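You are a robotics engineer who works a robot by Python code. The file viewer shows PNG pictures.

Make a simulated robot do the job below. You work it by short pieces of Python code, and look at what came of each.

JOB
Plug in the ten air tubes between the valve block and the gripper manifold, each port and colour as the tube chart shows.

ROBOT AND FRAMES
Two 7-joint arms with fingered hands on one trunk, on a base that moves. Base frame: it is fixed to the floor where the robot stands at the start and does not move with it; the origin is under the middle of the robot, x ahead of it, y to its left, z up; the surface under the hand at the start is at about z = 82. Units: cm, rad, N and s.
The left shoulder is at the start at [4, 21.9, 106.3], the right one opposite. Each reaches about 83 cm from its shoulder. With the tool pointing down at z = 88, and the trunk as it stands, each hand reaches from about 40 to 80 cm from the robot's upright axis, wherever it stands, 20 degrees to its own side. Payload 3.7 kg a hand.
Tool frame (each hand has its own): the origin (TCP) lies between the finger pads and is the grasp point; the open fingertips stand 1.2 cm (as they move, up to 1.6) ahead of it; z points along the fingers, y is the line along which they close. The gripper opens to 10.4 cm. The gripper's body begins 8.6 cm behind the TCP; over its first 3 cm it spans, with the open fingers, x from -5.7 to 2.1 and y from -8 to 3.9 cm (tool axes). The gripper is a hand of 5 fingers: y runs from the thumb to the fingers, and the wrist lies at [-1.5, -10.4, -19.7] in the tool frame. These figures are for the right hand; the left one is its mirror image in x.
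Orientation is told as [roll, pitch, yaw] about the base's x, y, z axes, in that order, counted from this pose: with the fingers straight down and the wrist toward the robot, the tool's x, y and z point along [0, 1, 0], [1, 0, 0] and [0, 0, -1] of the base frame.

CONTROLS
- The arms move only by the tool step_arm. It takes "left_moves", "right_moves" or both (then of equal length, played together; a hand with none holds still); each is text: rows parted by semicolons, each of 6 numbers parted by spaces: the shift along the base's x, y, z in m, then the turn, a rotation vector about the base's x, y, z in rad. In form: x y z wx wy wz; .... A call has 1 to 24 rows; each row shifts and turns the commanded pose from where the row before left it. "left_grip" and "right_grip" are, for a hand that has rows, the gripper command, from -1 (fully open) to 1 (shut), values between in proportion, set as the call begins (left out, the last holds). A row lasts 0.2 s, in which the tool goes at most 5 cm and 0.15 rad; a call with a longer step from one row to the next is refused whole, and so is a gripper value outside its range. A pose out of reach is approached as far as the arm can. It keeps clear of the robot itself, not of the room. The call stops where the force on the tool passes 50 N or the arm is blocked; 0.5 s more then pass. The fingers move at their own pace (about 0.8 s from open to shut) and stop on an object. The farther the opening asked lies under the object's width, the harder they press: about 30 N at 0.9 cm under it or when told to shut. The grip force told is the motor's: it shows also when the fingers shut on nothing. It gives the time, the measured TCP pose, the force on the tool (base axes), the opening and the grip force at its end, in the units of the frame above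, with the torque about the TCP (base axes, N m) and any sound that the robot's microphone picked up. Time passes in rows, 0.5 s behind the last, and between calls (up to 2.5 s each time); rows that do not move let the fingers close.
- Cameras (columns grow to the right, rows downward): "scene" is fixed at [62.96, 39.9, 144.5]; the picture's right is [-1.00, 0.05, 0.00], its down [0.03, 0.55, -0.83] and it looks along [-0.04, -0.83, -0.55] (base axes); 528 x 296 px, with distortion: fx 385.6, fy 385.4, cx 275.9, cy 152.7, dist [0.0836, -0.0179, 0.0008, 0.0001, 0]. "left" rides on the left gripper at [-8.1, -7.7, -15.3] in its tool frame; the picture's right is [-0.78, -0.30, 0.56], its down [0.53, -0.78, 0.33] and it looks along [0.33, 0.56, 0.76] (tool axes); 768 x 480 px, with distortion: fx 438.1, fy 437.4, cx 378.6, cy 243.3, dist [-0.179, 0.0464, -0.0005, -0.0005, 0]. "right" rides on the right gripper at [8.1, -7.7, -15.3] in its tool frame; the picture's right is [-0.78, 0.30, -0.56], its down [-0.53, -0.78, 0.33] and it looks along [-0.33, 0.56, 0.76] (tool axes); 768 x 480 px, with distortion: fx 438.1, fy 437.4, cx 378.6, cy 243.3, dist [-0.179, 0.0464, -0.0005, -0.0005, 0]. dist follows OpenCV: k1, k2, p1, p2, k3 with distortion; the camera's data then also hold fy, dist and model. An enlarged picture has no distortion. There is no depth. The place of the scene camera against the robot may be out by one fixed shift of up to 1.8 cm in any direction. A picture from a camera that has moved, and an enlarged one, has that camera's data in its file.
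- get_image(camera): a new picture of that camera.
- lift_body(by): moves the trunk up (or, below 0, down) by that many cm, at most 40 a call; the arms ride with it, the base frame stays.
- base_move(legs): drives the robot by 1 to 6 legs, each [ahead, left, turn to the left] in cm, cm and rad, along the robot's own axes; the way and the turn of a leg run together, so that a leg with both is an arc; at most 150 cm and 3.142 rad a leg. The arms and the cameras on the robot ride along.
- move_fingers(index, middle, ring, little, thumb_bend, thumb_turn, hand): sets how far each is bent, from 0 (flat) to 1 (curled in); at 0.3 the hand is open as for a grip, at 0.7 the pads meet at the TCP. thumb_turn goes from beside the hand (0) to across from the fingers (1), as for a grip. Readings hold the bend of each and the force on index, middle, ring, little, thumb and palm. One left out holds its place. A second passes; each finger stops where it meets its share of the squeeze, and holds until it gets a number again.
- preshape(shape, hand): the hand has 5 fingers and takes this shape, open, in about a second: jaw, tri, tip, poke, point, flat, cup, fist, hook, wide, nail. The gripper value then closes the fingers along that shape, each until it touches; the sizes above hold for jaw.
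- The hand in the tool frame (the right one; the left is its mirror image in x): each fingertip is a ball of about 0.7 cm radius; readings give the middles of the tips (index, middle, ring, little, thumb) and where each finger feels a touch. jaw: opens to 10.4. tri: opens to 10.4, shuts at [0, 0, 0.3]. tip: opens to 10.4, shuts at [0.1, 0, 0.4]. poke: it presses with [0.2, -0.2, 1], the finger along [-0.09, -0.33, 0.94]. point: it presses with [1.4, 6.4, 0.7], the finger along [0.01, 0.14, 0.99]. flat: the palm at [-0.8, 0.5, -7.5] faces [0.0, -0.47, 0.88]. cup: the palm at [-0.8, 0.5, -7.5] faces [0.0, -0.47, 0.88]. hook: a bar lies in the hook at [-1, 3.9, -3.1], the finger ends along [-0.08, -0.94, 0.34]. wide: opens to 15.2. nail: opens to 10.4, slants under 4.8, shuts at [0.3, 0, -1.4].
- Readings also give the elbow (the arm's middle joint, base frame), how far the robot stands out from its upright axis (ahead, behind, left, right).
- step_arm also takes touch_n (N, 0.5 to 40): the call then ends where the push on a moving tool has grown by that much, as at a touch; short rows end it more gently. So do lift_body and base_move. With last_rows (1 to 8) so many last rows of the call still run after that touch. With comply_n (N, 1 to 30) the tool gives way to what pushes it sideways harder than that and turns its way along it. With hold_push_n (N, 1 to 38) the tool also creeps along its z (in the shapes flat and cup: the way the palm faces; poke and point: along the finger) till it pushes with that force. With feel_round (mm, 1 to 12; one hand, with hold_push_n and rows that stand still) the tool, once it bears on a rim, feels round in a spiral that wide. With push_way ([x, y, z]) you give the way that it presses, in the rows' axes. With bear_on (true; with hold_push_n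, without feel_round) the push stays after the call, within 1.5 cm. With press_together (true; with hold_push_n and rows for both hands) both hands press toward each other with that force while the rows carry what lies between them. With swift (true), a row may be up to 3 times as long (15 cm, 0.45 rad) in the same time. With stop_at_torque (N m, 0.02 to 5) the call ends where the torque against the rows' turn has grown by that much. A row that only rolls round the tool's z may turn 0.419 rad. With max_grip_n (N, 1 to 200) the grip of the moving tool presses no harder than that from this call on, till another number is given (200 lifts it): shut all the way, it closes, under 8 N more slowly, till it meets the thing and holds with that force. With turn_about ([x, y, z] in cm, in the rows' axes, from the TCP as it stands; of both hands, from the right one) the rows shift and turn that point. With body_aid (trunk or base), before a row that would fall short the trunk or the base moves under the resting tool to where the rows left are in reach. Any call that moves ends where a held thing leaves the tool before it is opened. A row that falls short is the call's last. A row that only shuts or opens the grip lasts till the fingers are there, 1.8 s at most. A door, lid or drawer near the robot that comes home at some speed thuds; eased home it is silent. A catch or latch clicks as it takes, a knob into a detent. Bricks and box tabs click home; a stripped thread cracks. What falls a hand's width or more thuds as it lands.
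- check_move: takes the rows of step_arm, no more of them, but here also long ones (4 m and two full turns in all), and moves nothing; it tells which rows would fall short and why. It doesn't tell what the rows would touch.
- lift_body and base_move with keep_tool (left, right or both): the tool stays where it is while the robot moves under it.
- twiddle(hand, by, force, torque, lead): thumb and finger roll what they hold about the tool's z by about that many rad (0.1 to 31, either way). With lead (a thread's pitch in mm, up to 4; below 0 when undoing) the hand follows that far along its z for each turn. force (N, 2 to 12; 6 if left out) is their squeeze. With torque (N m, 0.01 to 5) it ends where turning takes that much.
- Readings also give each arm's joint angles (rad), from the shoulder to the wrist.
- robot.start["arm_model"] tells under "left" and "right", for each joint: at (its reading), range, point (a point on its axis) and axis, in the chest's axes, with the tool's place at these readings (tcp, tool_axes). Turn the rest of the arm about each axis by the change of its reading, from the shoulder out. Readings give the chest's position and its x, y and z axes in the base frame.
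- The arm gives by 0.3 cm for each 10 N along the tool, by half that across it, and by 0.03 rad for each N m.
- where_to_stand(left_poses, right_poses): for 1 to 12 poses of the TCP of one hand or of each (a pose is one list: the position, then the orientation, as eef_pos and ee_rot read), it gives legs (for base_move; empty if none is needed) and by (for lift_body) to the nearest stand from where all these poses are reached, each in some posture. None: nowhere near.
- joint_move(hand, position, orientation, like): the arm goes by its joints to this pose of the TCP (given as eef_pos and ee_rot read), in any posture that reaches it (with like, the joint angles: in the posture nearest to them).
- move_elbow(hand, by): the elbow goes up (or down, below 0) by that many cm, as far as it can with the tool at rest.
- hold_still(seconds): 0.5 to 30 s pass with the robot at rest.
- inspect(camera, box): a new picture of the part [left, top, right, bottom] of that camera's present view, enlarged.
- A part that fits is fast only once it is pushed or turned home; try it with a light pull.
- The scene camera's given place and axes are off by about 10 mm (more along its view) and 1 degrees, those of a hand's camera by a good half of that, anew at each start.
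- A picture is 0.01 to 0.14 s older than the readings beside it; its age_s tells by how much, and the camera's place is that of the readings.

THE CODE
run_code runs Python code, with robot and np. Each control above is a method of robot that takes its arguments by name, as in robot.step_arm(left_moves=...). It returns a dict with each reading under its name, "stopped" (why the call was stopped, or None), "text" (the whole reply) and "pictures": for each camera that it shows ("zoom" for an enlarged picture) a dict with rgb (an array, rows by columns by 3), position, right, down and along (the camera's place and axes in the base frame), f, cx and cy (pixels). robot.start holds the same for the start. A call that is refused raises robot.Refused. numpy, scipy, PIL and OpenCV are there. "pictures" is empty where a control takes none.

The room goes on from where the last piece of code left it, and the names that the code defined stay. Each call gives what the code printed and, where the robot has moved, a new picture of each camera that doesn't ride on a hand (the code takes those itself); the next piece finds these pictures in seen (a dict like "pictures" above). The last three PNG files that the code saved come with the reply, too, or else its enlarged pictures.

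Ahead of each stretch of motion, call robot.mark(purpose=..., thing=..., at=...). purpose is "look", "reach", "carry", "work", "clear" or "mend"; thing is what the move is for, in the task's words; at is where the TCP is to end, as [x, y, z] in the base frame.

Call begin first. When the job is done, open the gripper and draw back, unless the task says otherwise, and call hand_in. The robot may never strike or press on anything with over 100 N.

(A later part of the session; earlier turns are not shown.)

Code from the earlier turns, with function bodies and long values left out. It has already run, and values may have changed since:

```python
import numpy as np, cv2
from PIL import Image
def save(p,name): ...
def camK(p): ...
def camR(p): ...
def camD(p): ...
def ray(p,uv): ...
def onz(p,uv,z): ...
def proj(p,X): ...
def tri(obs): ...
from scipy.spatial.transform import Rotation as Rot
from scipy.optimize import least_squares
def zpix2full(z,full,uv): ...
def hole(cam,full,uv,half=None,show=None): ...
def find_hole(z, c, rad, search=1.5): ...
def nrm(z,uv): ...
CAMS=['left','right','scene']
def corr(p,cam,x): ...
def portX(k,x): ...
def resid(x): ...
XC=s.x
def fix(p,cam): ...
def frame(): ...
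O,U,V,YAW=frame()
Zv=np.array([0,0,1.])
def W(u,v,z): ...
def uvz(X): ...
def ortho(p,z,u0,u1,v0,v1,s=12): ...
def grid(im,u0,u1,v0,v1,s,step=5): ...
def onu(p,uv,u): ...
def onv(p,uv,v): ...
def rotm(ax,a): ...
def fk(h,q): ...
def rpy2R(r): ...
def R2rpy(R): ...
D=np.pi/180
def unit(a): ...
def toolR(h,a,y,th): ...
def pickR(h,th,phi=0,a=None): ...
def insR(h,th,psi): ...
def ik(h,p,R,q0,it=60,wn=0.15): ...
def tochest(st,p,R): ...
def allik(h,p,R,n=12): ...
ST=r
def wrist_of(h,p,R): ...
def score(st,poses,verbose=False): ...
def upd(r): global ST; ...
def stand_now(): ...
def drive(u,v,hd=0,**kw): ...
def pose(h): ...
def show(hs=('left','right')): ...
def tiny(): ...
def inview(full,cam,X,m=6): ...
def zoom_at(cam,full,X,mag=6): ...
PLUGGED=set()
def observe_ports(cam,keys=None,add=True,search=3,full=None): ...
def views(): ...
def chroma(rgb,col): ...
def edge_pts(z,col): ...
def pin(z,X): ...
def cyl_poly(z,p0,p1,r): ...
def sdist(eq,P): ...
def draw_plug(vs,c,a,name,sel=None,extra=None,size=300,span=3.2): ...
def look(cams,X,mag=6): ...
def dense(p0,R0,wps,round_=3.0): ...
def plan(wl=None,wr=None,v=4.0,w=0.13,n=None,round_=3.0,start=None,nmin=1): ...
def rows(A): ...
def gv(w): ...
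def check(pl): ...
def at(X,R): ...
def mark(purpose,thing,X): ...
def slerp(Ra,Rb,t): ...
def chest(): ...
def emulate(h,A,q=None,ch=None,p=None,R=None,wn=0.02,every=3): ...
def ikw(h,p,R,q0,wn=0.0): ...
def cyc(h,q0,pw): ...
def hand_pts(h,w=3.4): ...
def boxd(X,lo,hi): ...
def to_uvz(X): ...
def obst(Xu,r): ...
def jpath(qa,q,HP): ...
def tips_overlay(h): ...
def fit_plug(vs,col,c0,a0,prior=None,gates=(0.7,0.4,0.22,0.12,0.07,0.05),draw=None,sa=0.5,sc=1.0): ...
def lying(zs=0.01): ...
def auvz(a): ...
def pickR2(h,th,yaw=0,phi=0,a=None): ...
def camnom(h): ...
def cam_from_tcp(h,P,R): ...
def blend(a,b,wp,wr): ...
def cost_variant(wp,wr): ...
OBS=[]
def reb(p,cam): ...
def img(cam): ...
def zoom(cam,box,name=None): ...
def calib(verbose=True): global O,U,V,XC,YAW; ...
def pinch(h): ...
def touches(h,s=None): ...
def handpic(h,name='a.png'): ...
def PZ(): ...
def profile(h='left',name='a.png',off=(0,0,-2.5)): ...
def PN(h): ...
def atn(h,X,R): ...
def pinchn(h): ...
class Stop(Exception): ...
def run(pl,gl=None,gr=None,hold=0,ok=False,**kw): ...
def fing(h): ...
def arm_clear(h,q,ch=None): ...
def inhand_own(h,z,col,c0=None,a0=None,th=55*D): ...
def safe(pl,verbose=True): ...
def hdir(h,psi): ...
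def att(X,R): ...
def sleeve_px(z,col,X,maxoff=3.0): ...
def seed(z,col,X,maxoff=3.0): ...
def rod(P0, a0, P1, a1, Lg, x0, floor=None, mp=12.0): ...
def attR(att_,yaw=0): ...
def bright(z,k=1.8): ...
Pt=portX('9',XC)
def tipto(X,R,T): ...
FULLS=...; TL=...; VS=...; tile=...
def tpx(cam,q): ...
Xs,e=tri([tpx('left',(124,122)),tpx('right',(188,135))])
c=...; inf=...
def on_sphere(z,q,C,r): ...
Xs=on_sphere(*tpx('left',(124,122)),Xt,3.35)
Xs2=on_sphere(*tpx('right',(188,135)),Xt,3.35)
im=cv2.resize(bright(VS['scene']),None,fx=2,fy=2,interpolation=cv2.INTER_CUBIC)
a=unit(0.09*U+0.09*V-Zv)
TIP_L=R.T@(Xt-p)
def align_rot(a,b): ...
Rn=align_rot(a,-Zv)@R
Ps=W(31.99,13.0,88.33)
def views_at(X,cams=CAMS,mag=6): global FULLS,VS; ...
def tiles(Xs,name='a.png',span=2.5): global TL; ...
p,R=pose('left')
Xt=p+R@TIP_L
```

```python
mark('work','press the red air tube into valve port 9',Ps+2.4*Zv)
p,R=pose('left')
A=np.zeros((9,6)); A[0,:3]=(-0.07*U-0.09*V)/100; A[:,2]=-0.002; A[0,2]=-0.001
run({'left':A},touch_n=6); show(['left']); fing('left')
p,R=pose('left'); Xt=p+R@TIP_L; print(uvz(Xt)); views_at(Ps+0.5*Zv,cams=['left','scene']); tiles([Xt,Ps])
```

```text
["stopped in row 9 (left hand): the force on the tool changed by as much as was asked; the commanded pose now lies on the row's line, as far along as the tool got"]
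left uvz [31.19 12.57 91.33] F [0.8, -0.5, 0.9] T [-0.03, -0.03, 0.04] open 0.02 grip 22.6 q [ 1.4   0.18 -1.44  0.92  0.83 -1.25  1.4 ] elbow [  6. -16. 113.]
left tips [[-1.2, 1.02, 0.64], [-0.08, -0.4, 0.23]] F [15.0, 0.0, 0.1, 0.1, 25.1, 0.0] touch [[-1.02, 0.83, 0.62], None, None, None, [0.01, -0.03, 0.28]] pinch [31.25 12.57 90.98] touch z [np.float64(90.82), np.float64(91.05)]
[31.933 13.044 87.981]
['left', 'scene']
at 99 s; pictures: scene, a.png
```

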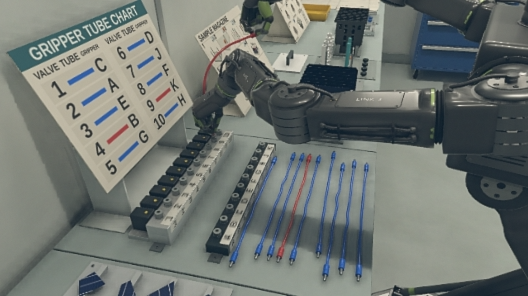

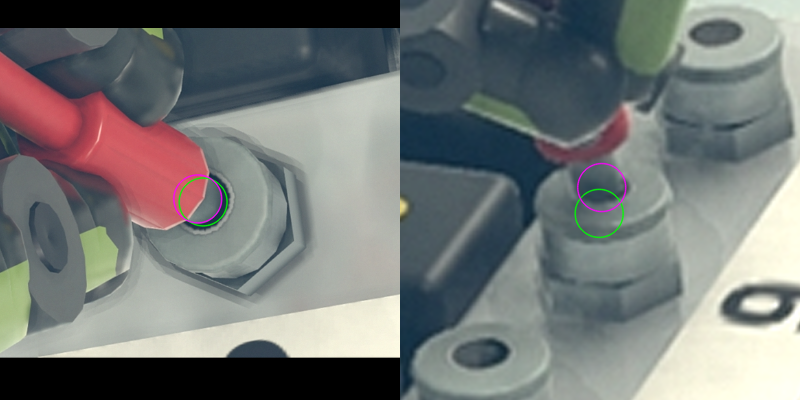

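```python
hole_=tri([tpx('left',(204,203)),tpx('scene',(203,187))]); print('hole',uvz(hole_[0]),hole_[1])
Xs=on_sphere(*tpx('left',(72,118)),hole_[0],3.05); print(uvz(Xs),auvz(unit(hole_[0]-Xs)))
Xb=tri([tpx('left',(163,180)),tpx('scene',(183,135))]); print('bottom',uvz(Xb[0]),Xb[1])
im=cv2.resize(bright(VS['scene']),None,fx=2,fy=2,interpolation=cv2.INTER_CUBIC)
for t in (0,0.65,1.5,3.05): q=pin(VS['scene'],hole_[0]+unit(Xs-hole_[0])*t)[0]*2+0.5; cv2.circle(im,(int(q[0]),int(q[1])),2,(0,255,0),-1); q=pin(VS['scene'],hole_[0]+Zv*t)[0]*2+0.5; cv2.circle(im,(int(q[0]),int(q[1])),2,(255,0,255),-1)
Image.fromarray(cv2.resize(im[150:400,400:680],None,fx=2,fy=2,interpolation=cv2.INTER_CUBIC)).save('a.png')
```

```text
hole [32.046 12.97  88.292] [0.031220275279630928, 0.03122027527963949]
[31.69  13.354 91.297] [ 0.117 -0.126 -0.985]
bottom [31.865 13.099 89.138] [0.01671113033294816, 0.016711130332932804]
at 99 s; pictures: a.png
```

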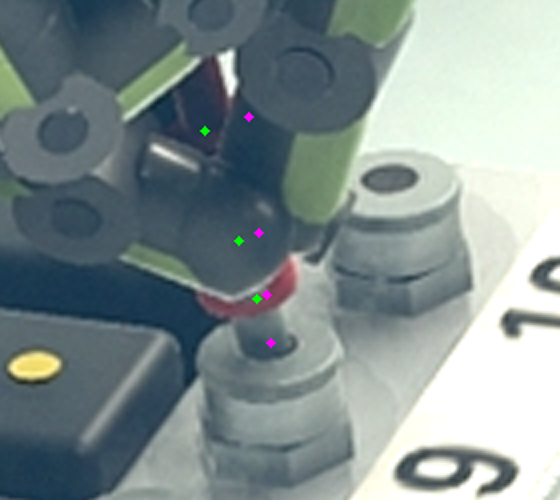

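```python
A=np.zeros((2,6)); A[:,:3]=(0.3*U-0.33*V)/200
run({'left':A}); show(['left']); fing('left')
A=np.zeros((7,6)); A[:,2]=-0.0017
run({'left':A},touch_n=12); show(['left']); fing('left')
views_at(Ps+0.5*Zv,cams=['left','scene']); tiles([Ps+1.0*Zv,Ps])
```

```text
left uvz [31.68 12.37 91.41] F [2.1, -0.2, 1.9] T [-0.04, -0.08, -0.03] open 0.02 grip 16.4 q [ 1.4   0.18 -1.45  0.94  0.83 -1.26  1.42] elbow [  6. -16. 113.]
left tips [[-1.2, 1.02, 0.64], [0.13, -0.43, 0.15]] F [11.5, 0.1, 0.0, 0.0, 18.2, 0.0] touch [[-0.99, 0.78, 0.64], None, None, None, [0.08, 0.06, 0.29]] pinch [31.74 12.37 91.06] touch z [np.float64(90.88), np.float64(91.11)]
left uvz [31.55 12.32 90.68] F [0.0, 1.6, 11.7] T [-0.08, -0.06, 0.01] open 0.02 grip 21.9 q [ 1.38  0.16 -1.44  0.91  0.82 -1.24  1.4 ] elbow [  6. -16. 112.]
left tips [[-1.51, 1.07, 0.61], [-0.07, -0.15, 0.2]] F [16.2, 0.0, 0.0, 0.1, 32.6, 0.0] touch [[-1.24, 0.86, 0.29], None, None, None, [-0.07, -0.01, 0.27]] pinch [31.61 12.32 90.33] touch z [np.float64(90.53), np.float64(90.42)]
['left', 'scene']
at 102 s; pictures: scene, a.png
```

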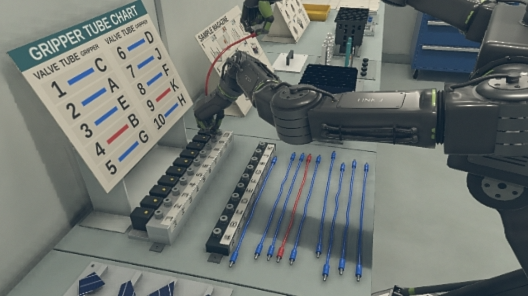

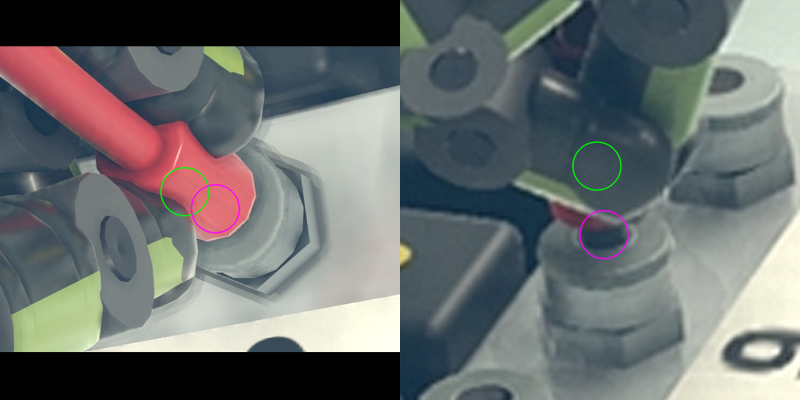

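```python
A=np.zeros((4,6)); A[:,2]=-0.0015
run({'left':A},touch_n=12); show(['left']); fing('left')
views_at(Ps+0.5*Zv,cams=['left','scene']); tiles([Ps+1.0*Zv,Ps])
```

```text
['heard: snap']
left uvz [31.51 12.28 90.39] F [0.6, 2.3, 12.5] T [-0.1, -0.05, 0.03] open 0.02 grip 21.8 q [ 1.38  0.16 -1.44  0.91  0.82 -1.24  1.41] elbow [  6. -16. 112.]
left tips [[-1.51, 1.07, 0.61], [-0.07, -0.15, 0.2]] F [16.7, 0.0, 0.0, 0.0, 33.3, 0.0] touch [[-1.17, 0.92, 0.39], None, None, None, [-0.13, -0.02, 0.21]] pinch [31.57 12.27 90.04] touch z [np.float64(90.13), np.float64(90.2)]
['left', 'scene']
at 103 s; pictures: scene, a.png
```

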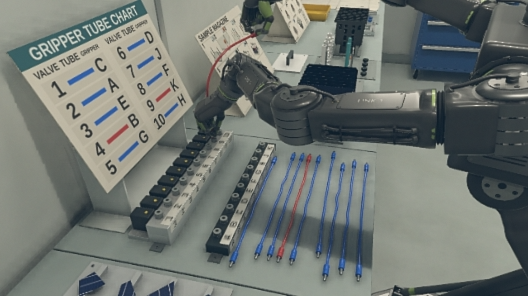

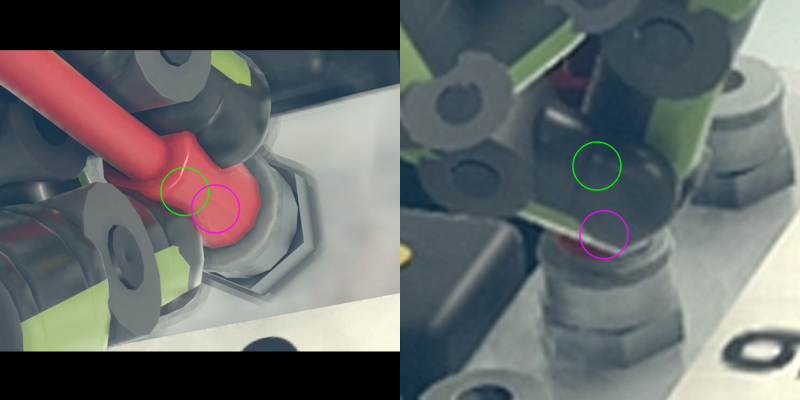

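```python
mark('work','light pull on the red air tube in valve port 9',Ps+2.8*Zv)
A=np.zeros((4,6)); A[:,2]=0.0017
run({'left':A},hold=2,ok=True); show(['left']); fing('left')
views_at(Ps+0.5*Zv,cams=['left','scene']); tiles([Ps+2.4*Zv,Ps])
```

```text
left uvz [31.45 12.35 90.49] F [0.9, 0.3, 3.8] T [-0.07, 0.0, 0.0] open 0.02 grip 21.4 q [ 1.38  0.17 -1.44  0.92  0.82 -1.25  1.41] elbow [  6. -16. 112.]
left tips [[-1.51, 1.07, 0.61], [-0.07, -0.15, 0.2]] F [16.9, 0.0, 0.0, 0.0, 31.5, 0.1] touch [[-1.2, 0.93, 0.35], None, None, None, [-0.03, 0.02, 0.2]] pinch [31.5  12.34 90.14] touch z [np.float64(90.26), np.float64(90.3)]
['left', 'scene']
at 104 s; pictures: scene, a.png
```

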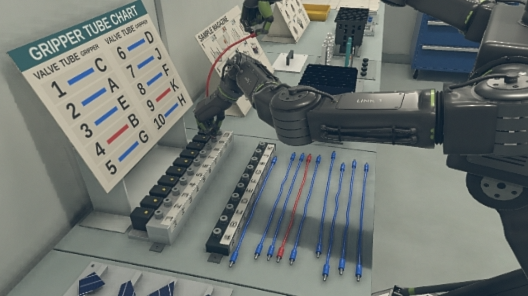

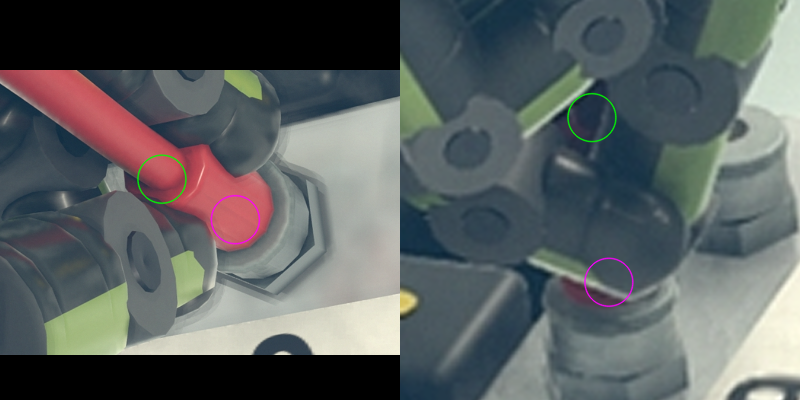

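```python
A=np.zeros((3,6)); A[:,2]=0.002
run({'left':A},hold=2,ok=True); show(['left']); fing('left')
views_at(Ps+0.5*Zv,cams=['left','scene']); tiles([Ps+2.4*Zv,Ps])
```

```text
left uvz [31.46 12.22 90.43] F [0.4, 1.3, -8.0] T [0.05, 0.02, 0.02] open 0.02 grip 21.8 q [ 1.38  0.17 -1.44  0.92  0.82 -1.26  1.4 ] elbow [  6. -16. 112.]
left tips [[-1.51, 1.07, 0.61], [0.03, -0.26, 0.19]] F [15.7, 0.1, 0.1, 0.1, 31.4, 0.0] touch [[-1.17, 0.91, 0.41], None, None, None, [-0.05, -0.09, 0.18]] pinch [31.52 12.22 90.08] touch z [np.float64(90.13), np.float64(90.27)]
['left', 'scene']
at 105 s; pictures: scene, a.png
```

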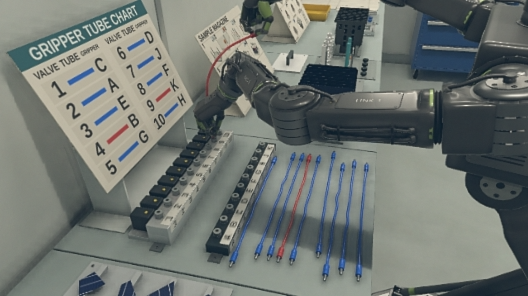

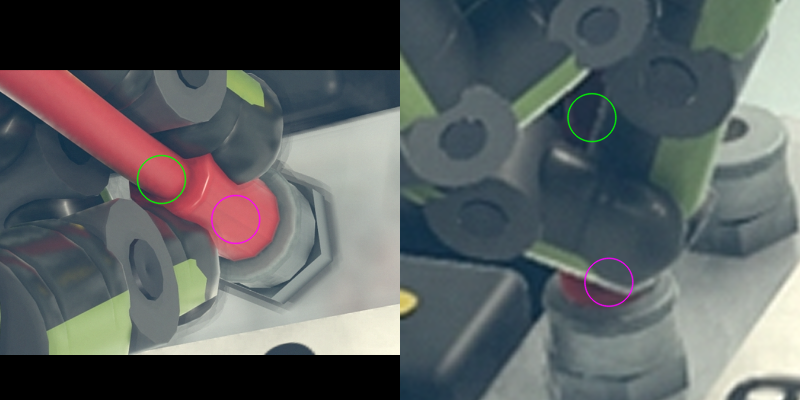

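```python
PLUGGED.add('9')
mark('clear','let go of the plug in valve port 9',W(20,6,98))
p,R=pose('left')
run(plan([(p+0.2*Zv,R)],None,n=2),gl=gv(3.0),hold=1,ok=True); fing('left')
p,R=pose('left')
run(plan([(p+2*Zv-2.5*U-0.7*V,R),(W(16,3,101),insR('left',40*D,10*D))],None,v=3.5))
P0=W(32,13,90)
def edir(d): return np.cos(d*D)*U-np.sin(d*D)*V
wr=[atn('right',P0+17*edir(48)+14*Zv,insR('right',30*D,48*D)),atn('right',W(36.6,-1.6,93),insR('right',45*D,65*D))]
PLN=plan(None,wr,v=2.5,w=0.11)
if safe(PLN):
    mark('carry','red air tube to manifold port K',portX('K',XC)+4*Zv); run(PLN,hold=2); show(); fing('right')
    save(img('left'),'a.png'); save(img('right'),'b.png'); zoom('scene',[170,50,330,190],'c.png')
```

```text
left tips [[-0.94, 2.13, 0.36], [0.07, -2.4, 0.33]] F [0.0, 0.0, 0.1, 0.1, 0.1, 0.1] touch None pinch [31.64 12.19 90.66] touch z []
right rows 12 arm clr wafer/table [ 1.1 14.5] hand clr wafer/chart/tent [ 2.7 18.7  9. ] err 0.0 q [ 1.12  0.34 -1.47  1.76  0.18 -1.55  2.56] elbow [ 59. -33. 105.]
left uvz [ 15.9    3.05 101.04] F [0.0, 0.5, -0.1] T [0.02, -0.01, -0.02] open 2.95 grip 0.1 q [ 1.17  1.08 -1.14  1.98  0.88 -0.96  1.66] elbow [-21. -25. 112.]
right uvz [36.59 -0.93 91.89] F [0.1, -0.3, -0.2] T [-0.01, -0.04, 0.04] open 0.48 grip 7.7 q [ 1.25  0.34 -1.6   1.78  0.26 -1.54  2.67] elbow [ 60. -32. 107.]
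right tips [[0.35, 0.73, -1.46], [0.36, -1.18, -1.45]] F [8.6, 0.1, 0.0, 0.0, 7.8, 0.1] touch [[0.1, 0.33, -0.89], None, None, None, [0.01, -0.69, -0.85]] pinch [36.91 -1.64 93.02] touch z [np.float64(92.59), np.float64(92.49)]
at 113 s; pictures: scene, a.png, b.png, c.png
```

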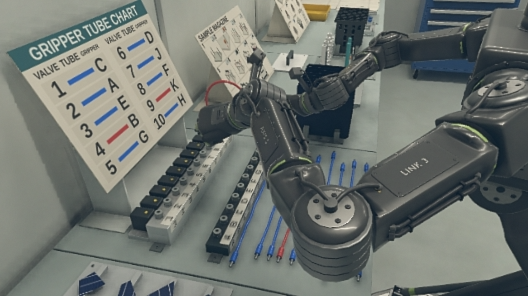

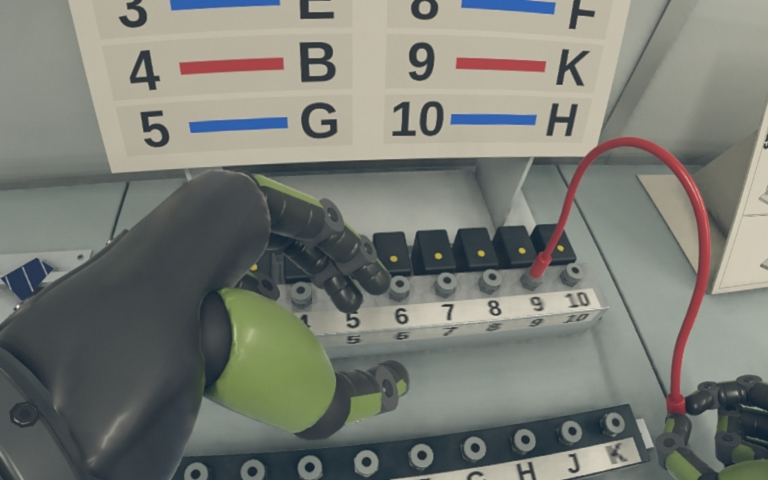

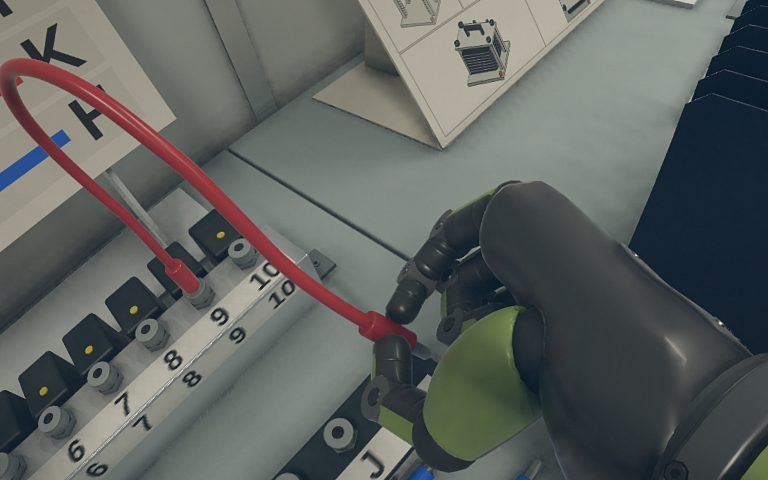

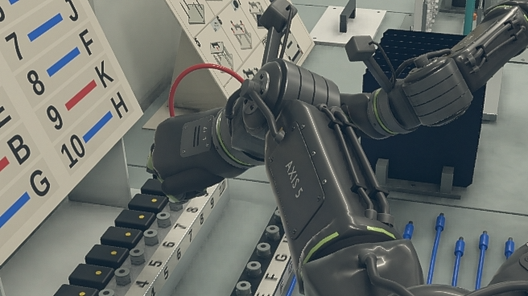

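```python
PR,PL=0.56,2.33
p,R=pose('right'); Xc=p+R@np.array([0.5,-0.25,-1.15]); views_at(Xc,cams=['right','left'],mag=5)
c,a,inf=fit_plug(list(VS.values()),'red',Xc,-R[:,0],draw='b.png',gates=(0.45,0.3,0.2,0.12,0.07,0.05)); at_=R.T@a
print(uvz(c),auvz(a),R.T@(c-p),'theta',np.degrees(np.arctan2(-at_[0],at_[2])),'skew',np.degrees(np.arcsin(at_[1])),inf)
Image.fromarray(bright(VS['right'])).save('a.png'); Image.fromarray(bright(VS['left'])).save('c.png')
```

```text
[36.514 -1.171 92.618] [ 0.301 -0.602 -0.74 ] [ 0.383 -0.165 -0.649] theta 87.54475900702774 skew 1.000432965452739 {'n': [138, 4], 'rms': [0.015, 0.012], 'sd_tip': 0.183}
at 113 s; pictures: b.png, a.png, c.png
```

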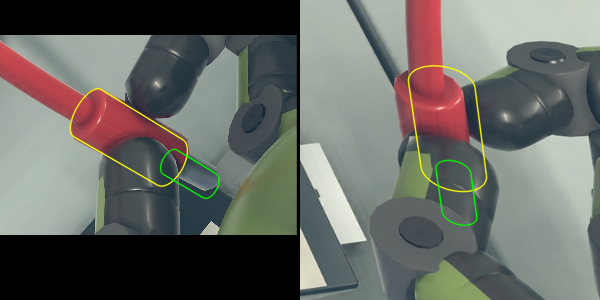

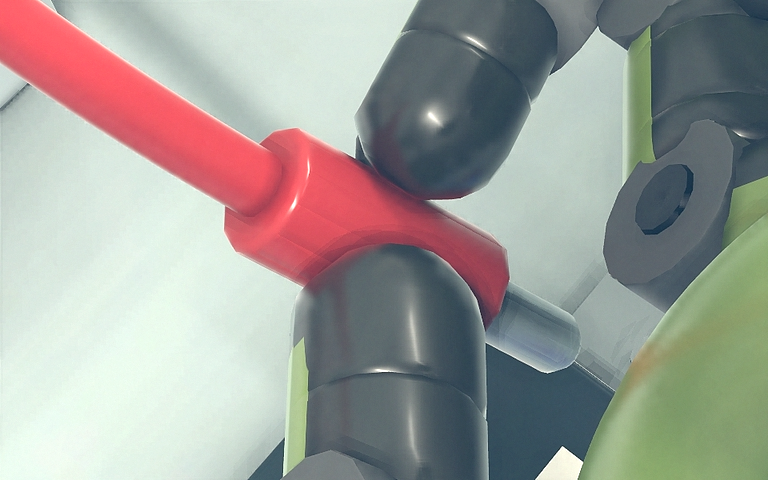

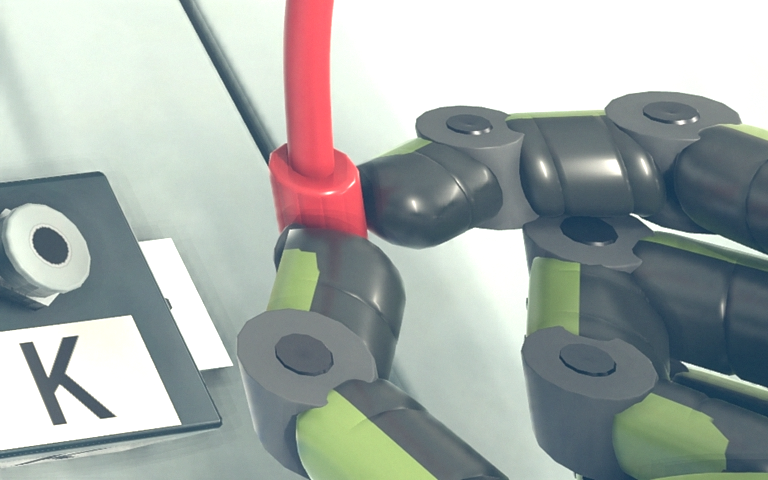

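```python
def chest_at(st):
    return W(st[0],st[1],st[3]),rotm(Zv,YAW+st[2])
def swivel(h,p,R,q,ch,steps,dz):
    c,Rc=ch; pc,Rr=Rc.T@(p-c),Rc.T@R; q,e,_=ik(h,pc,Rr,q,it=30,wn=0); out=[(q,e)]
    for i in range(steps):
        pp,RR_,pts,ax=fk(h,q); J=np.r_[np.cross(ax,pp-pts).T/20,ax.T]; n=np.linalg.svd(J)[2][-1]
        if (fk(h,q+1e-3*n)[2][3][2]-pts[3][2])*dz<0: n=-n
        q,e,_=ik(h,pc,Rr,q+0.25*n,it=8,wn=0); out.append((q,e))
    return out
q=np.array(ST['right_joint angles']); print(stand_now())
for nm,(p,R),ch in [('now',pose('right'),chest()),('K 58/70',atn('right',W(36,0,87.1),insR('right',58*D,70*D)),chest()),('K left10',atn('right',W(36,0,87.1),insR('right',58*D,70*D)),chest_at((12,-57,-0.15,117.5)))]:
    print(nm)
    for q_,e in swivel('right',p,R,q,ch,3,1)[::-1]+swivel('right',p,R,q,ch,6,-1)[1:]:
        cl=arm_clear('right',q_,ch); print('  ',q_.round(2),round(e,1),np.round(cl[:2],1),cl[2].round(0))
tiny()
```

```text
(np.float64(21.94184388613807), np.float64(-55.9699695755093), np.float64(-0.24973743978350954), 117.18)
now
   [ 1.59  0.27 -2.01  1.77  0.5  -1.39  3.  ] 0.1 [ 6.9 16.2] [ 58. -29. 117.]
   [ 1.5   0.31 -1.9   1.77  0.44 -1.44  2.91] 0.0 [ 5.6 16.2] [ 59. -30. 114.]
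   [ 1.37  0.34 -1.75  1.77  0.35 -1.49  2.79] 0.0 [ 3.9 16.2] [ 60. -30. 111.]
   [ 1.25  0.35 -1.6   1.77  0.27 -1.53  2.67] 0.0 [ 2.1 16.2] [ 60. -32. 108.]
   [ 1.12  0.35 -1.45  1.77  0.18 -1.56  2.54] 0.0 [ 0.7 13.8] [ 59. -33. 104.]
   [ 1.    0.32 -1.31  1.77  0.08 -1.57  2.42] 0.0 [-0.3 10.7] [ 58. -34. 101.]
   [ 0.88  0.28 -1.16  1.77 -0.01 -1.58  2.29] 0.0 [-0.4  7.9] [ 57. -35.  98.]
   [ 0.77  0.23 -1.02  1.77 -0.11 -1.57  2.16] 0.0 [0.4 5.6] [ 55. -37.  96.]
   [ 0.66  0.15 -0.89  1.77 -0.21 -1.55  2.02] 0.0 [1.9 4. ] [ 52. -38.  93.]
   [ 0.57  0.07 -0.77  1.77 -0.31 -1.51  1.89] 0.0 [3.7 3.3] [ 49. -40.  91.]
K 58/70
   [ 1.14  0.26 -1.75  1.59 -0.02 -1.44  3.  ] 0.4 [-2.1  6.9] [ 57. -32. 104.]
   [ 1.14  0.26 -1.75  1.59 -0.02 -1.44  3.  ] 0.4 [-2.1  6.9] [ 57. -32. 104.]
   [ 1.13  0.26 -1.74  1.59 -0.02 -1.44  3.  ] 0.3 [-2.1  6.9] [ 57. -32. 104.]
   [ 1.08  0.27 -1.68  1.59 -0.06 -1.44  2.96] 0.0 [-2.2  6.9] [ 57. -32. 103.]
   [ 0.96  0.27 -1.52  1.59 -0.16 -1.42  2.84] 0.0 [-1.3  6.8] [ 57. -34. 100.]
   [ 0.85  0.26 -1.37  1.59 -0.25 -1.4   2.71] 0.0 [0.  6.6] [ 56. -36.  97.]
   [ 0.73  0.23 -1.22  1.59 -0.35 -1.36  2.59] 0.0 [1.4 4.6] [ 54. -38.  94.]
   [ 0.62  0.18 -1.07  1.59 -0.44 -1.31  2.47] 0.0 [2.9 3.3] [ 52. -40.  92.]
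   [ 0.52  0.11 -0.92  1.59 -0.52 -1.25  2.35] 0.0 [4.6 2.5] [ 50. -42.  90.]
   [ 0.42  0.03 -0.78  1.59 -0.6  -1.18  2.22] 0.0 [6.4 2.3] [ 47. -43.  89.]
K left10
   [ 1.13  0.62 -1.71  1.69 -0.06 -1.28  3.  ] 0.6 [0.8 6.9] [ 54. -35. 106.]
   [ 1.13  0.62 -1.71  1.69 -0.06 -1.28  3.  ] 0.6 [0.8 6.9] [ 54. -35. 106.]
   [ 1.12  0.62 -1.7   1.69 -0.06 -1.28  3.  ] 0.4 [0.8 6.9] [ 54. -35. 106.]
   [ 1.08  0.62 -1.65  1.69 -0.07 -1.28  2.99] 0.0 [0.8 6.9] [ 54. -35. 105.]
   [ 0.96  0.62 -1.48  1.69 -0.13 -1.27  2.87] 0.0 [1.2 6.9] [ 54. -37. 102.]
   [ 0.83  0.6  -1.31  1.69 -0.19 -1.25  2.76] 0.0 [2.1 6.8] [ 53. -39. 100.]
   [ 0.71  0.57 -1.14  1.69 -0.24 -1.23  2.64] 0.0 [3.1 6.8] [ 52. -40.  97.]
   [ 0.6   0.51 -0.97  1.69 -0.29 -1.19  2.51] 0.0 [4.3 5.8] [ 51. -42.  95.]
   [ 0.5   0.44 -0.82  1.69 -0.35 -1.15  2.39] 0.0 [5.7 4.7] [ 48. -43.  93.]
   [ 0.41  0.35 -0.66  1.69 -0.4  -1.11  2.25] 0.0 [7.1 3.6] [ 46. -45.  91.]
at 113 s; pictures: t.png
```

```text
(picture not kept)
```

```python
def track(h,q,poses_chs,wn=0.02):
    out=[]
    for (p,R),ch in poses_chs:
        c,Rc=ch; q,e,_=ik(h,Rc.T@(p-c),Rc.T@R,q,it=16,wn=wn); out.append((q,e,arm_clear(h,q,ch)))
    return out
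s0=np.array(stand_now()); p0,R0_=pose('right'); pK,RK=atn('right',W(36,0,87.1),insR('right',58*D,68*D))
for st in [(14,-60,-0.25,117.2),(10,-60,-0.15,117.2),(12,-63,-0.1,117.2),(8,-61,-0.1,117.2),(14,-62,-0.25,117.2)]:
    seq=[((p0,R0_),chest_at(s0+(np.array(st)-s0)*t)) for t in np.linspace(0,1,8)]+[((p0+(pK-p0)*t,slerp(R0_,RK,t)),chest_at(st)) for t in np.linspace(0,1,8)]
    o=track('right',q,seq); print(st,'min clr',np.min([x[2][:2] for x in o],0).round(1),'end',o[-1][0].round(2),round(o[-1][1],2),np.round(o[-1][2][:2],1),o[-1][2][2].round(0))
tiny()
```

```text
(14, -60, -0.25, 117.2) min clr [2.  6.8] end [ 0.95  0.4  -1.39  1.48 -0.14 -1.14  2.72] 0.0 [3.  6.8] [ 52. -40. 100.]
(10, -60, -0.15, 117.2) min clr [2.  6.8] end [ 0.91  0.62 -1.35  1.58 -0.12 -1.11  2.76] 0.0 [3.2 6.8] [ 52. -40. 101.]
(12, -63, -0.1, 117.2) min clr [2.  6.8] end [ 0.94  0.58 -1.34  1.5  -0.11 -1.11  2.76] 0.0 [3.2 6.8] [ 52. -40. 101.]
(8, -61, -0.1, 117.2) min clr [2.  6.8] end [ 0.91  0.71 -1.33  1.58 -0.11 -1.07  2.78] 0.0 [3.7 6.8] [ 51. -41. 102.]
(14, -62, -0.25, 117.2) min clr [2.  6.8] end [ 0.97  0.35 -1.38  1.38 -0.12 -1.09  2.71] 0.0 [3.8 6.8] [ 51. -41. 100.]
at 113 s; pictures: t.png
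```

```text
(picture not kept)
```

```python
mark('carry','red air tube to manifold port K',portX('K',XC)+3*Zv)
drive(14,-61,-0.25,keep_tool='right'); print([l for l in ST['text'].split('\n') if 'leant' in l]); show(); print(arm_clear('right',ST['right_joint angles']))
TIP_R=np.array([-1.7,-0.17,-0.77]); PK=portX('K',XC); RK=insR('right',57*D,68*D)
PLN=plan(None,[tipto(PK+1.5*Zv,RK,TIP_R)],v=1.5,w=0.08)
if safe(PLN):
    run(PLN,hold=3); show(['right']); fing('right')
    p,R=pose('right'); Xt=p+R@TIP_R; views_at(Xt+0.5*Zv,mag=5); tiles([Xt,PK],span=3.5)
    save(FULLS['left'],'b.png')
```

```text
drive None [ 14.28 -61.03  -0.25 117.02]
[]
left uvz [  8.16  -2.01 101.09] F [-0.8, -0.2, -0.3] T [-0.01, 0.01, 0.01] open 2.95 grip 0.0 q [ 1.18  1.08 -1.14  1.98  0.88 -0.96  1.66] elbow [-29. -30. 111.]
right uvz [36.68 -0.83 91.71] F [-0.5, -0.1, 0.4] T [0.02, -0.01, 0.03] open 0.48 grip 8.3 q [ 1.28  0.46 -1.57  1.61  0.32 -1.28  2.55] elbow [ 55. -38. 109.]
(np.float64(4.714766855133999), np.float64(16.03930886410097), array([ 55.009, -38.224, 108.703]))
right rows 5 arm clr wafer/table [2.5 9.2] hand clr wafer/chart/tent [ 6.4 16.9 17.6] err 0.0 q [ 0.99  0.38 -1.36  1.46 -0.07 -1.15  2.65] elbow [ 52. -40. 101.]
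right uvz [35.55  1.39 88.23] F [0.0, -0.3, -0.7] T [0.05, -0.04, 0.02] open 0.48 grip 7.8 q [ 1.09  0.39 -1.5   1.48 -0.01 -1.17  2.74] elbow [ 53. -39. 103.]
right tips [[0.35, 0.73, -1.46], [0.36, -1.18, -1.45]] F [8.3, 0.0, 0.1, 0.0, 7.7, 0.1] touch [[0.2, 0.43, -0.91], None, None, None, [0.03, -0.67, -0.85]] pinch [35.93  0.48 89.18] touch z [np.float64(88.9), np.float64(88.72)]
['left', 'right', 'scene']
at 117 s; pictures: scene, a.png, b.png
```

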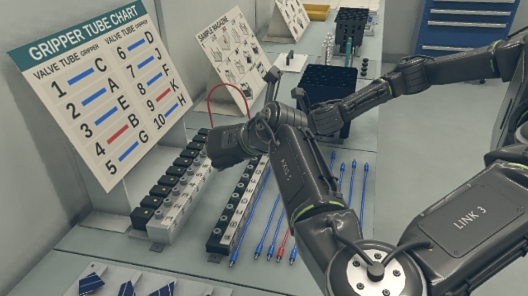

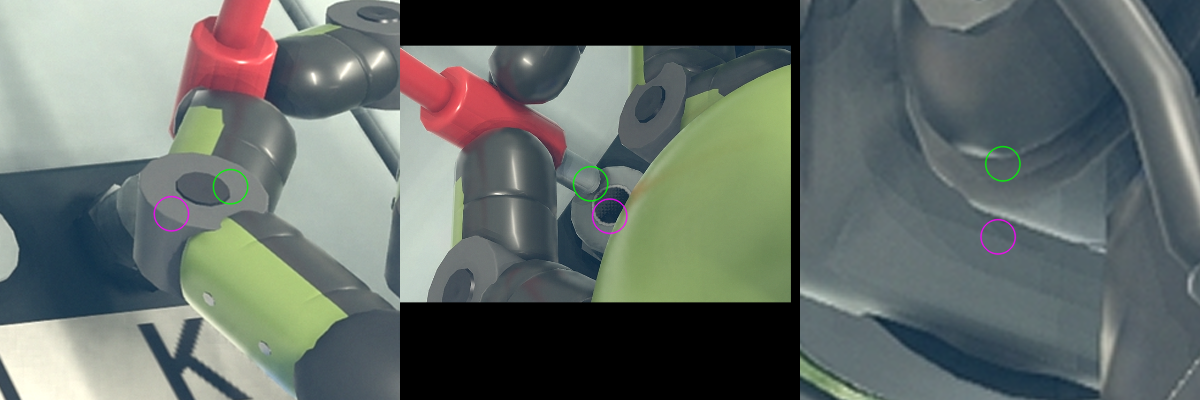

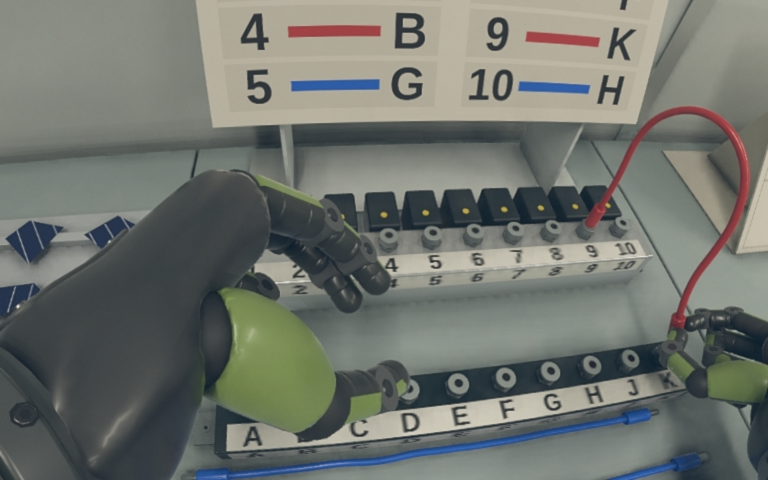

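```python
def refine(cam,keys,full=None,search=2,add=True):
    # per-view pose correction from the visible port holes; returns function fixing zooms of this view
    n0=len(OBS); o=observe_ports(cam,keys=keys,search=search,add=True,full=full); ob=OBS[n0:]
    if not add or cam=='scene': del OBS[n0:]
    if not ob: return (lambda z:z),o
    R0,o0=corr(ob[0][1],cam,XC); X=np.array([portX(k[2],XC) for k in ob]); n=np.array([k[3] for k in ob])
    def res(e):
        c=(X-o0-e[3:])@(Rot.from_rotvec(e[:3]).as_matrix()@R0).T; q=((c[:,:2]/c[:,2:]-n)*c[:,2:]/0.012).ravel()
        return np.r_[q/(1+q*q/4)**0.25,e[:3]/0.0015,e[3:]/0.06]
    e=least_squares(res,np.zeros(6),x_scale='jac').x
    def f(z):
        q=dict(z); q['right'],q['down'],q['along']=Rot.from_rotvec(e[:3]).as_matrix()@camR(z); q['position']=z['position']+e[3:]; return q
    return f,o
fl,o=refine('left',['G','H','J','7','8','10']); print({k:v.round(2).tolist() for k,v in o.items()})
fr,o=refine('right',['H','J','7','8','10']); print({k:v.round(2).tolist() for k,v in o.items()})
vs=[fr(VS['right']),fl(VS['left'])]
c,a,inf=fit_plug(vs,'red',p+R@np.array([0.45,-0.2,-0.85]),-R[:,0],gates=(0.45,0.3,0.2,0.12,0.07,0.05)); at_=R.T@a
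Xt=c+2.1*a
print(uvz(c),auvz(a),R.T@(c-p),'theta',np.degrees(np.arctan2(-at_[0],at_[2])),'skew',np.degrees(np.arcsin(at_[1])),inf,'tip',uvz(Xt),uvz(PK))
draw_plug(vs,c,a,'a.png',extra=[Xt,PK],size=450)
```

```text
{'G': [0.03, -0.0], 'H': [0.03, -0.0], 'J': [0.03, -0.0], '7': [0.05, -0.0], '8': [0.06, -0.0], '10': [0.07, -0.0]}
{'J': [0.03, -0.18], '7': [0.03, -0.18], '8': [0.03, -0.18]}
[35.417  1.044 88.777] [ 0.198 -0.418 -0.887] [ 0.309 -0.256 -0.527] theta 84.27705497507543 skew 1.3598799868810423 {'n': [133, 124], 'rms': [0.017, 0.018], 'sd_tip': 0.085} tip [35.833  0.167 86.915] [36.029 -0.001 85.683]
at 117 s; pictures: a.png
```

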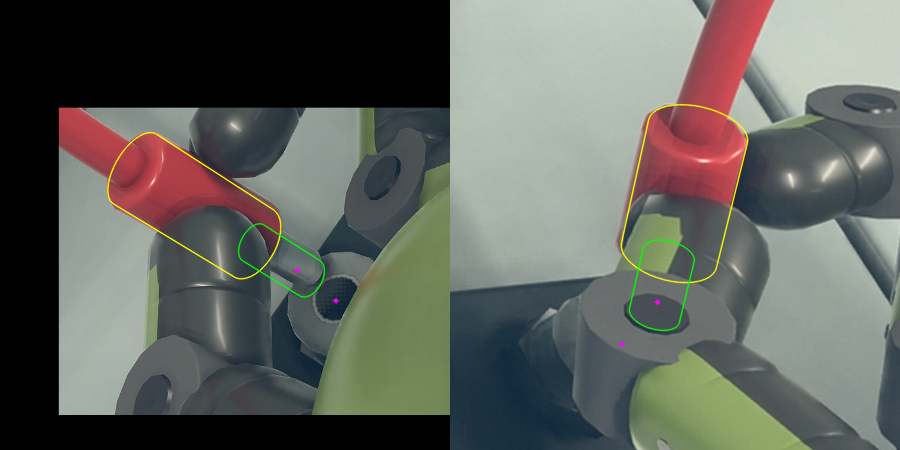

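```python
TIP_R=R.T@(Xt-p); d=PK-Xt; print(auvz(d))
mark('work','press the red air tube into manifold port K',PK+1.2*Zv)
A=np.zeros((7,6)); A[0,:2]=d[:2]/200;A[1,:2]=d[:2]/200; A[:,2]=-0.002
run({'right':A},touch_n=3.5); show(['right']); fing('right')
p,R=pose('right'); Xt=p+R@TIP_R; print(uvz(Xt)); views_at(PK+0.8*Zv,cams=['right','left'],mag=5); tiles([Xt,PK],span=3)
```

```text
[ 0.196 -0.169 -1.232]
['stopped in row 7 (right hand): the held thing left the tool; the commanded pose is now the measured one']
right uvz [35.9   1.34 86.88] F [-0.2, 0.2, -0.2] T [0.03, 0.0, 0.01] open 0.0 grip 11.7 q [ 0.98  0.38 -1.37  1.45 -0.09 -1.14  2.67] elbow [ 52. -41. 101.]
Traceback (most recent call last):
  File "code86", line 5, in <module>
    run({'right':A},touch_n=3.5); show(['right']); fing('right')
    ~~~^^^^^^^^^^^^^^^^^^^^^^^^^
  File "code50", line 14, in run
    show(list(pl)); raise Stop(r['stopped'])
                    ^^^^^^^^^^^^^^^^^^^^^^^^
Stop: stopped in row 7 (right hand): the held thing left the tool; the commanded pose is now the measured one
at 119 s; pictures: scene
```

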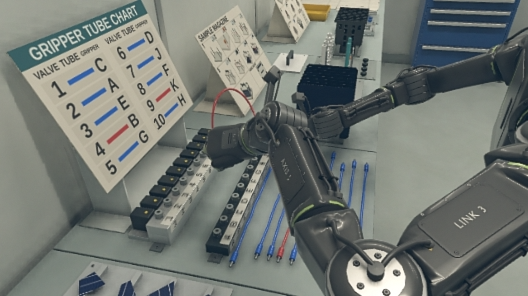

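```python
FULLS={c:img(c) for c in CAMS}; save(FULLS['left'],'a.png'); save(FULLS['right'],'b.png'); zoom('left',[560,80,768,400],'c.png'); fing('right')
```

```text
right tips [[0.5, 0.25, -1.56], [0.3, -0.84, -1.56]] F [0.1, 0.0, 0.0, 0.1, 0.0, 0.1] touch None pinch [36.27  0.42 87.82] touch z []
at 124 s; pictures: a.png, b.png, c.png
```

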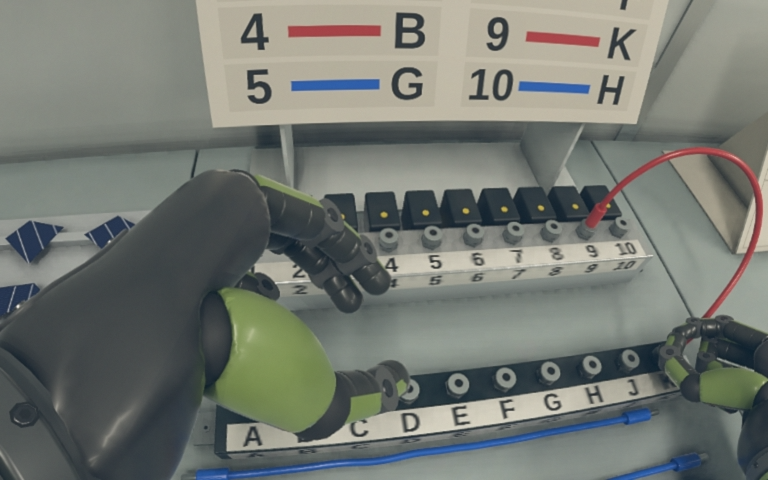

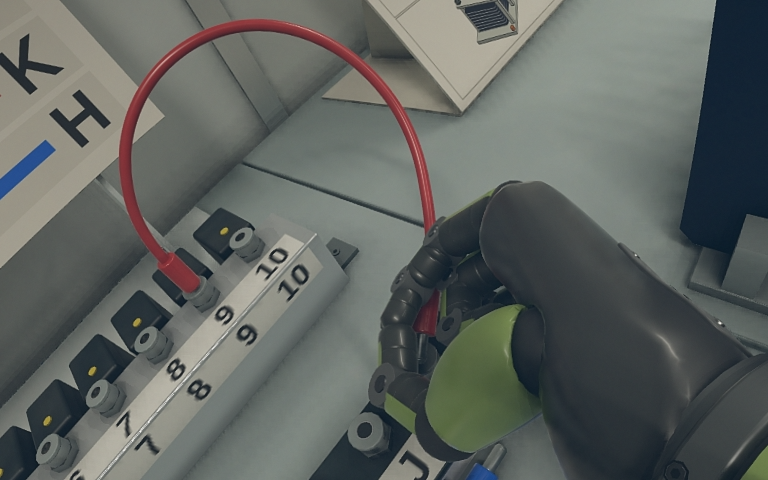

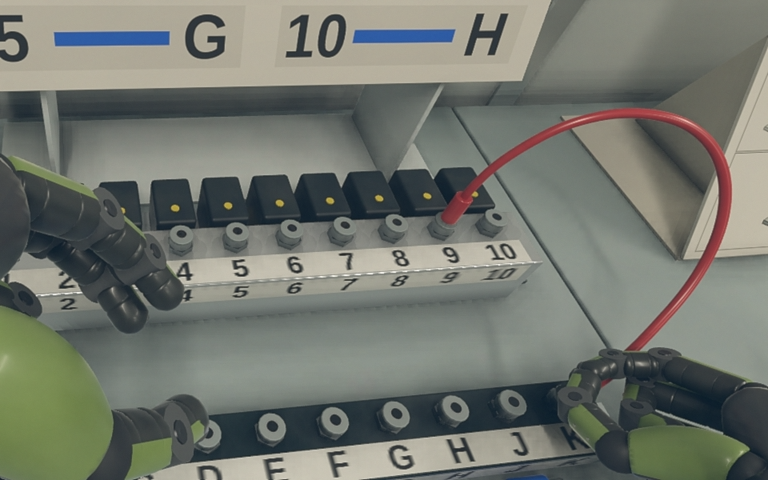

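```python
p,R=pose('right'); mark('mend','red air tube, loose plug at K',p+6*Zv-4*V)
PLN=plan(None,[(p+2.5*Zv-0.8*V-0.6*U,R),(p+8*Zv-5*V-1*U,insR('right',40*D,62*D))],v=2.5)
if safe(PLN):
    run(PLN,hold=3,ok=True); show(['right'])
    FULLS={c:img(c) for c in CAMS}; save(FULLS['left'],'a.png'); save(FULLS['right'],'b.png')
```

```text
right rows 6 arm clr wafer/table [3.2 8.8] hand clr wafer/chart/tent [ 7.2 18.1 17.8] err 0.0 q [ 1.05  0.43 -1.15  1.73  0.26 -1.49  2.16] elbow [ 54. -40. 103.]
right uvz [34.94 -3.66 94.84] F [-0.2, 0.0, -0.5] T [0.0, 0.02, 0.02] open 0.0 grip 18.0 q [ 1.18  0.46 -1.33  1.74  0.35 -1.46  2.29] elbow [ 55. -40. 107.]
at 129 s; pictures: scene, a.png, b.png
```

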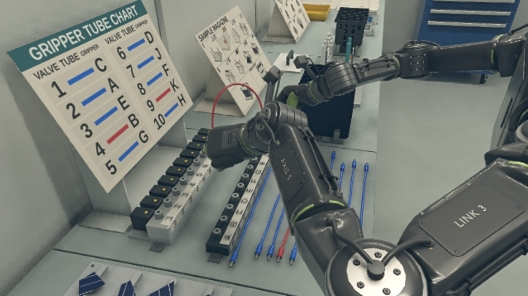

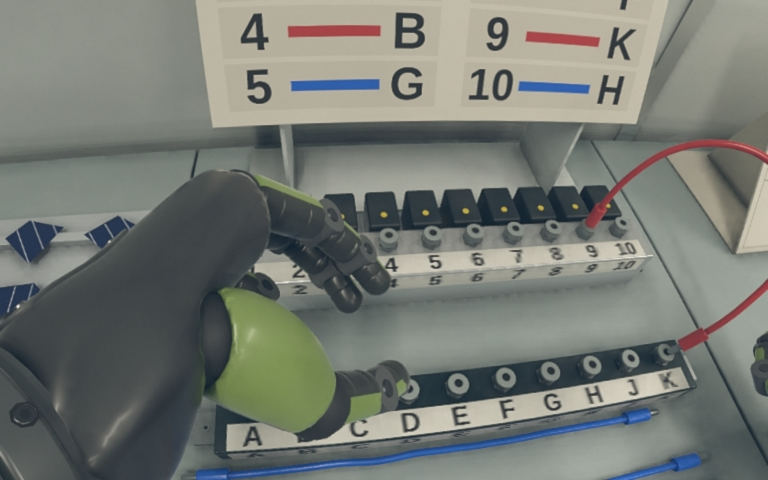

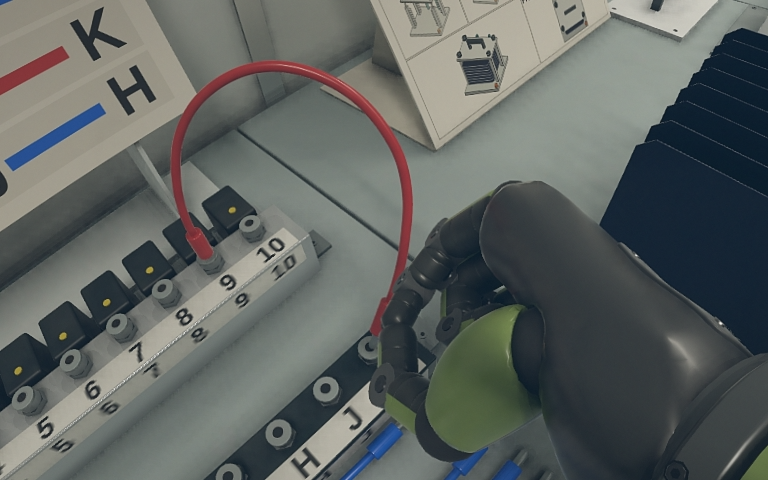

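```python
fl,o=refine('left',['G','H','J','7','8','10']); print({k:v.round(2).tolist() for k,v in o.items()})
fr,o=refine('right',['G','H','J','7','8','10']); print({k:v.round(2).tolist() for k,v in o.items()})
X0,e=tri([(fix(FULLS['left'],'left'),(693,340)),(fix(FULLS['right'],'right'),(382,315))]); print(uvz(X0),e)
views_at(X0,cams=['left','right'],mag=6); vs=[fl(VS['left']),fr(VS['right'])]
c,a,inf=fit_plug(vs,'red',X0,PK-X0); print(uvz(c),auvz(a),inf,'tip',uvz(c+2.1*a)); draw_plug(vs,c,a,'a.png',extra=[PK],size=450)
c9,a9,inf=fit_plug([fl(fix(zoom_at('left',FULLS['left'],portX('9',XC)+Zv),'left')),fr(fix(zoom_at('right',FULLS['right'],portX('9',XC)+Zv),'right'))],'red',portX('9',XC)+1.2*Zv,-Zv,draw='b.png'); print('seated',uvz(c9),auvz(a9),inf,uvz(portX('9',XC)))
```

```text
{'G': [0.02, 0.05], 'H': [0.02, 0.06], 'J': [0.02, 0.06], '7': [0.03, 0.07], '8': [0.03, 0.07], '10': [0.03, 0.08]}
{'H': [0.08, -0.2], 'J': [0.07, -0.21], '7': [0.07, -0.17], '8': [0.07, -0.18], '10': [0.06, -0.18]}
[37.839  0.207 87.507] [0.21399443633134843, 0.21399443633133441]
[37.635  0.066 87.631] [-0.757 -0.128 -0.64 ] {'n': [352, 111], 'rms': [0.015, 0.027], 'sd_tip': 0.103} tip [36.045 -0.204 86.286]
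seated [32.064 13.013 89.57 ] [-0.016 -0.    -1.   ] {'n': [297, 202], 'rms': [0.015, 0.027], 'sd_tip': 0.035} [32.033 13.019 88.28 ]
at 138 s; pictures: a.png, b.png
```

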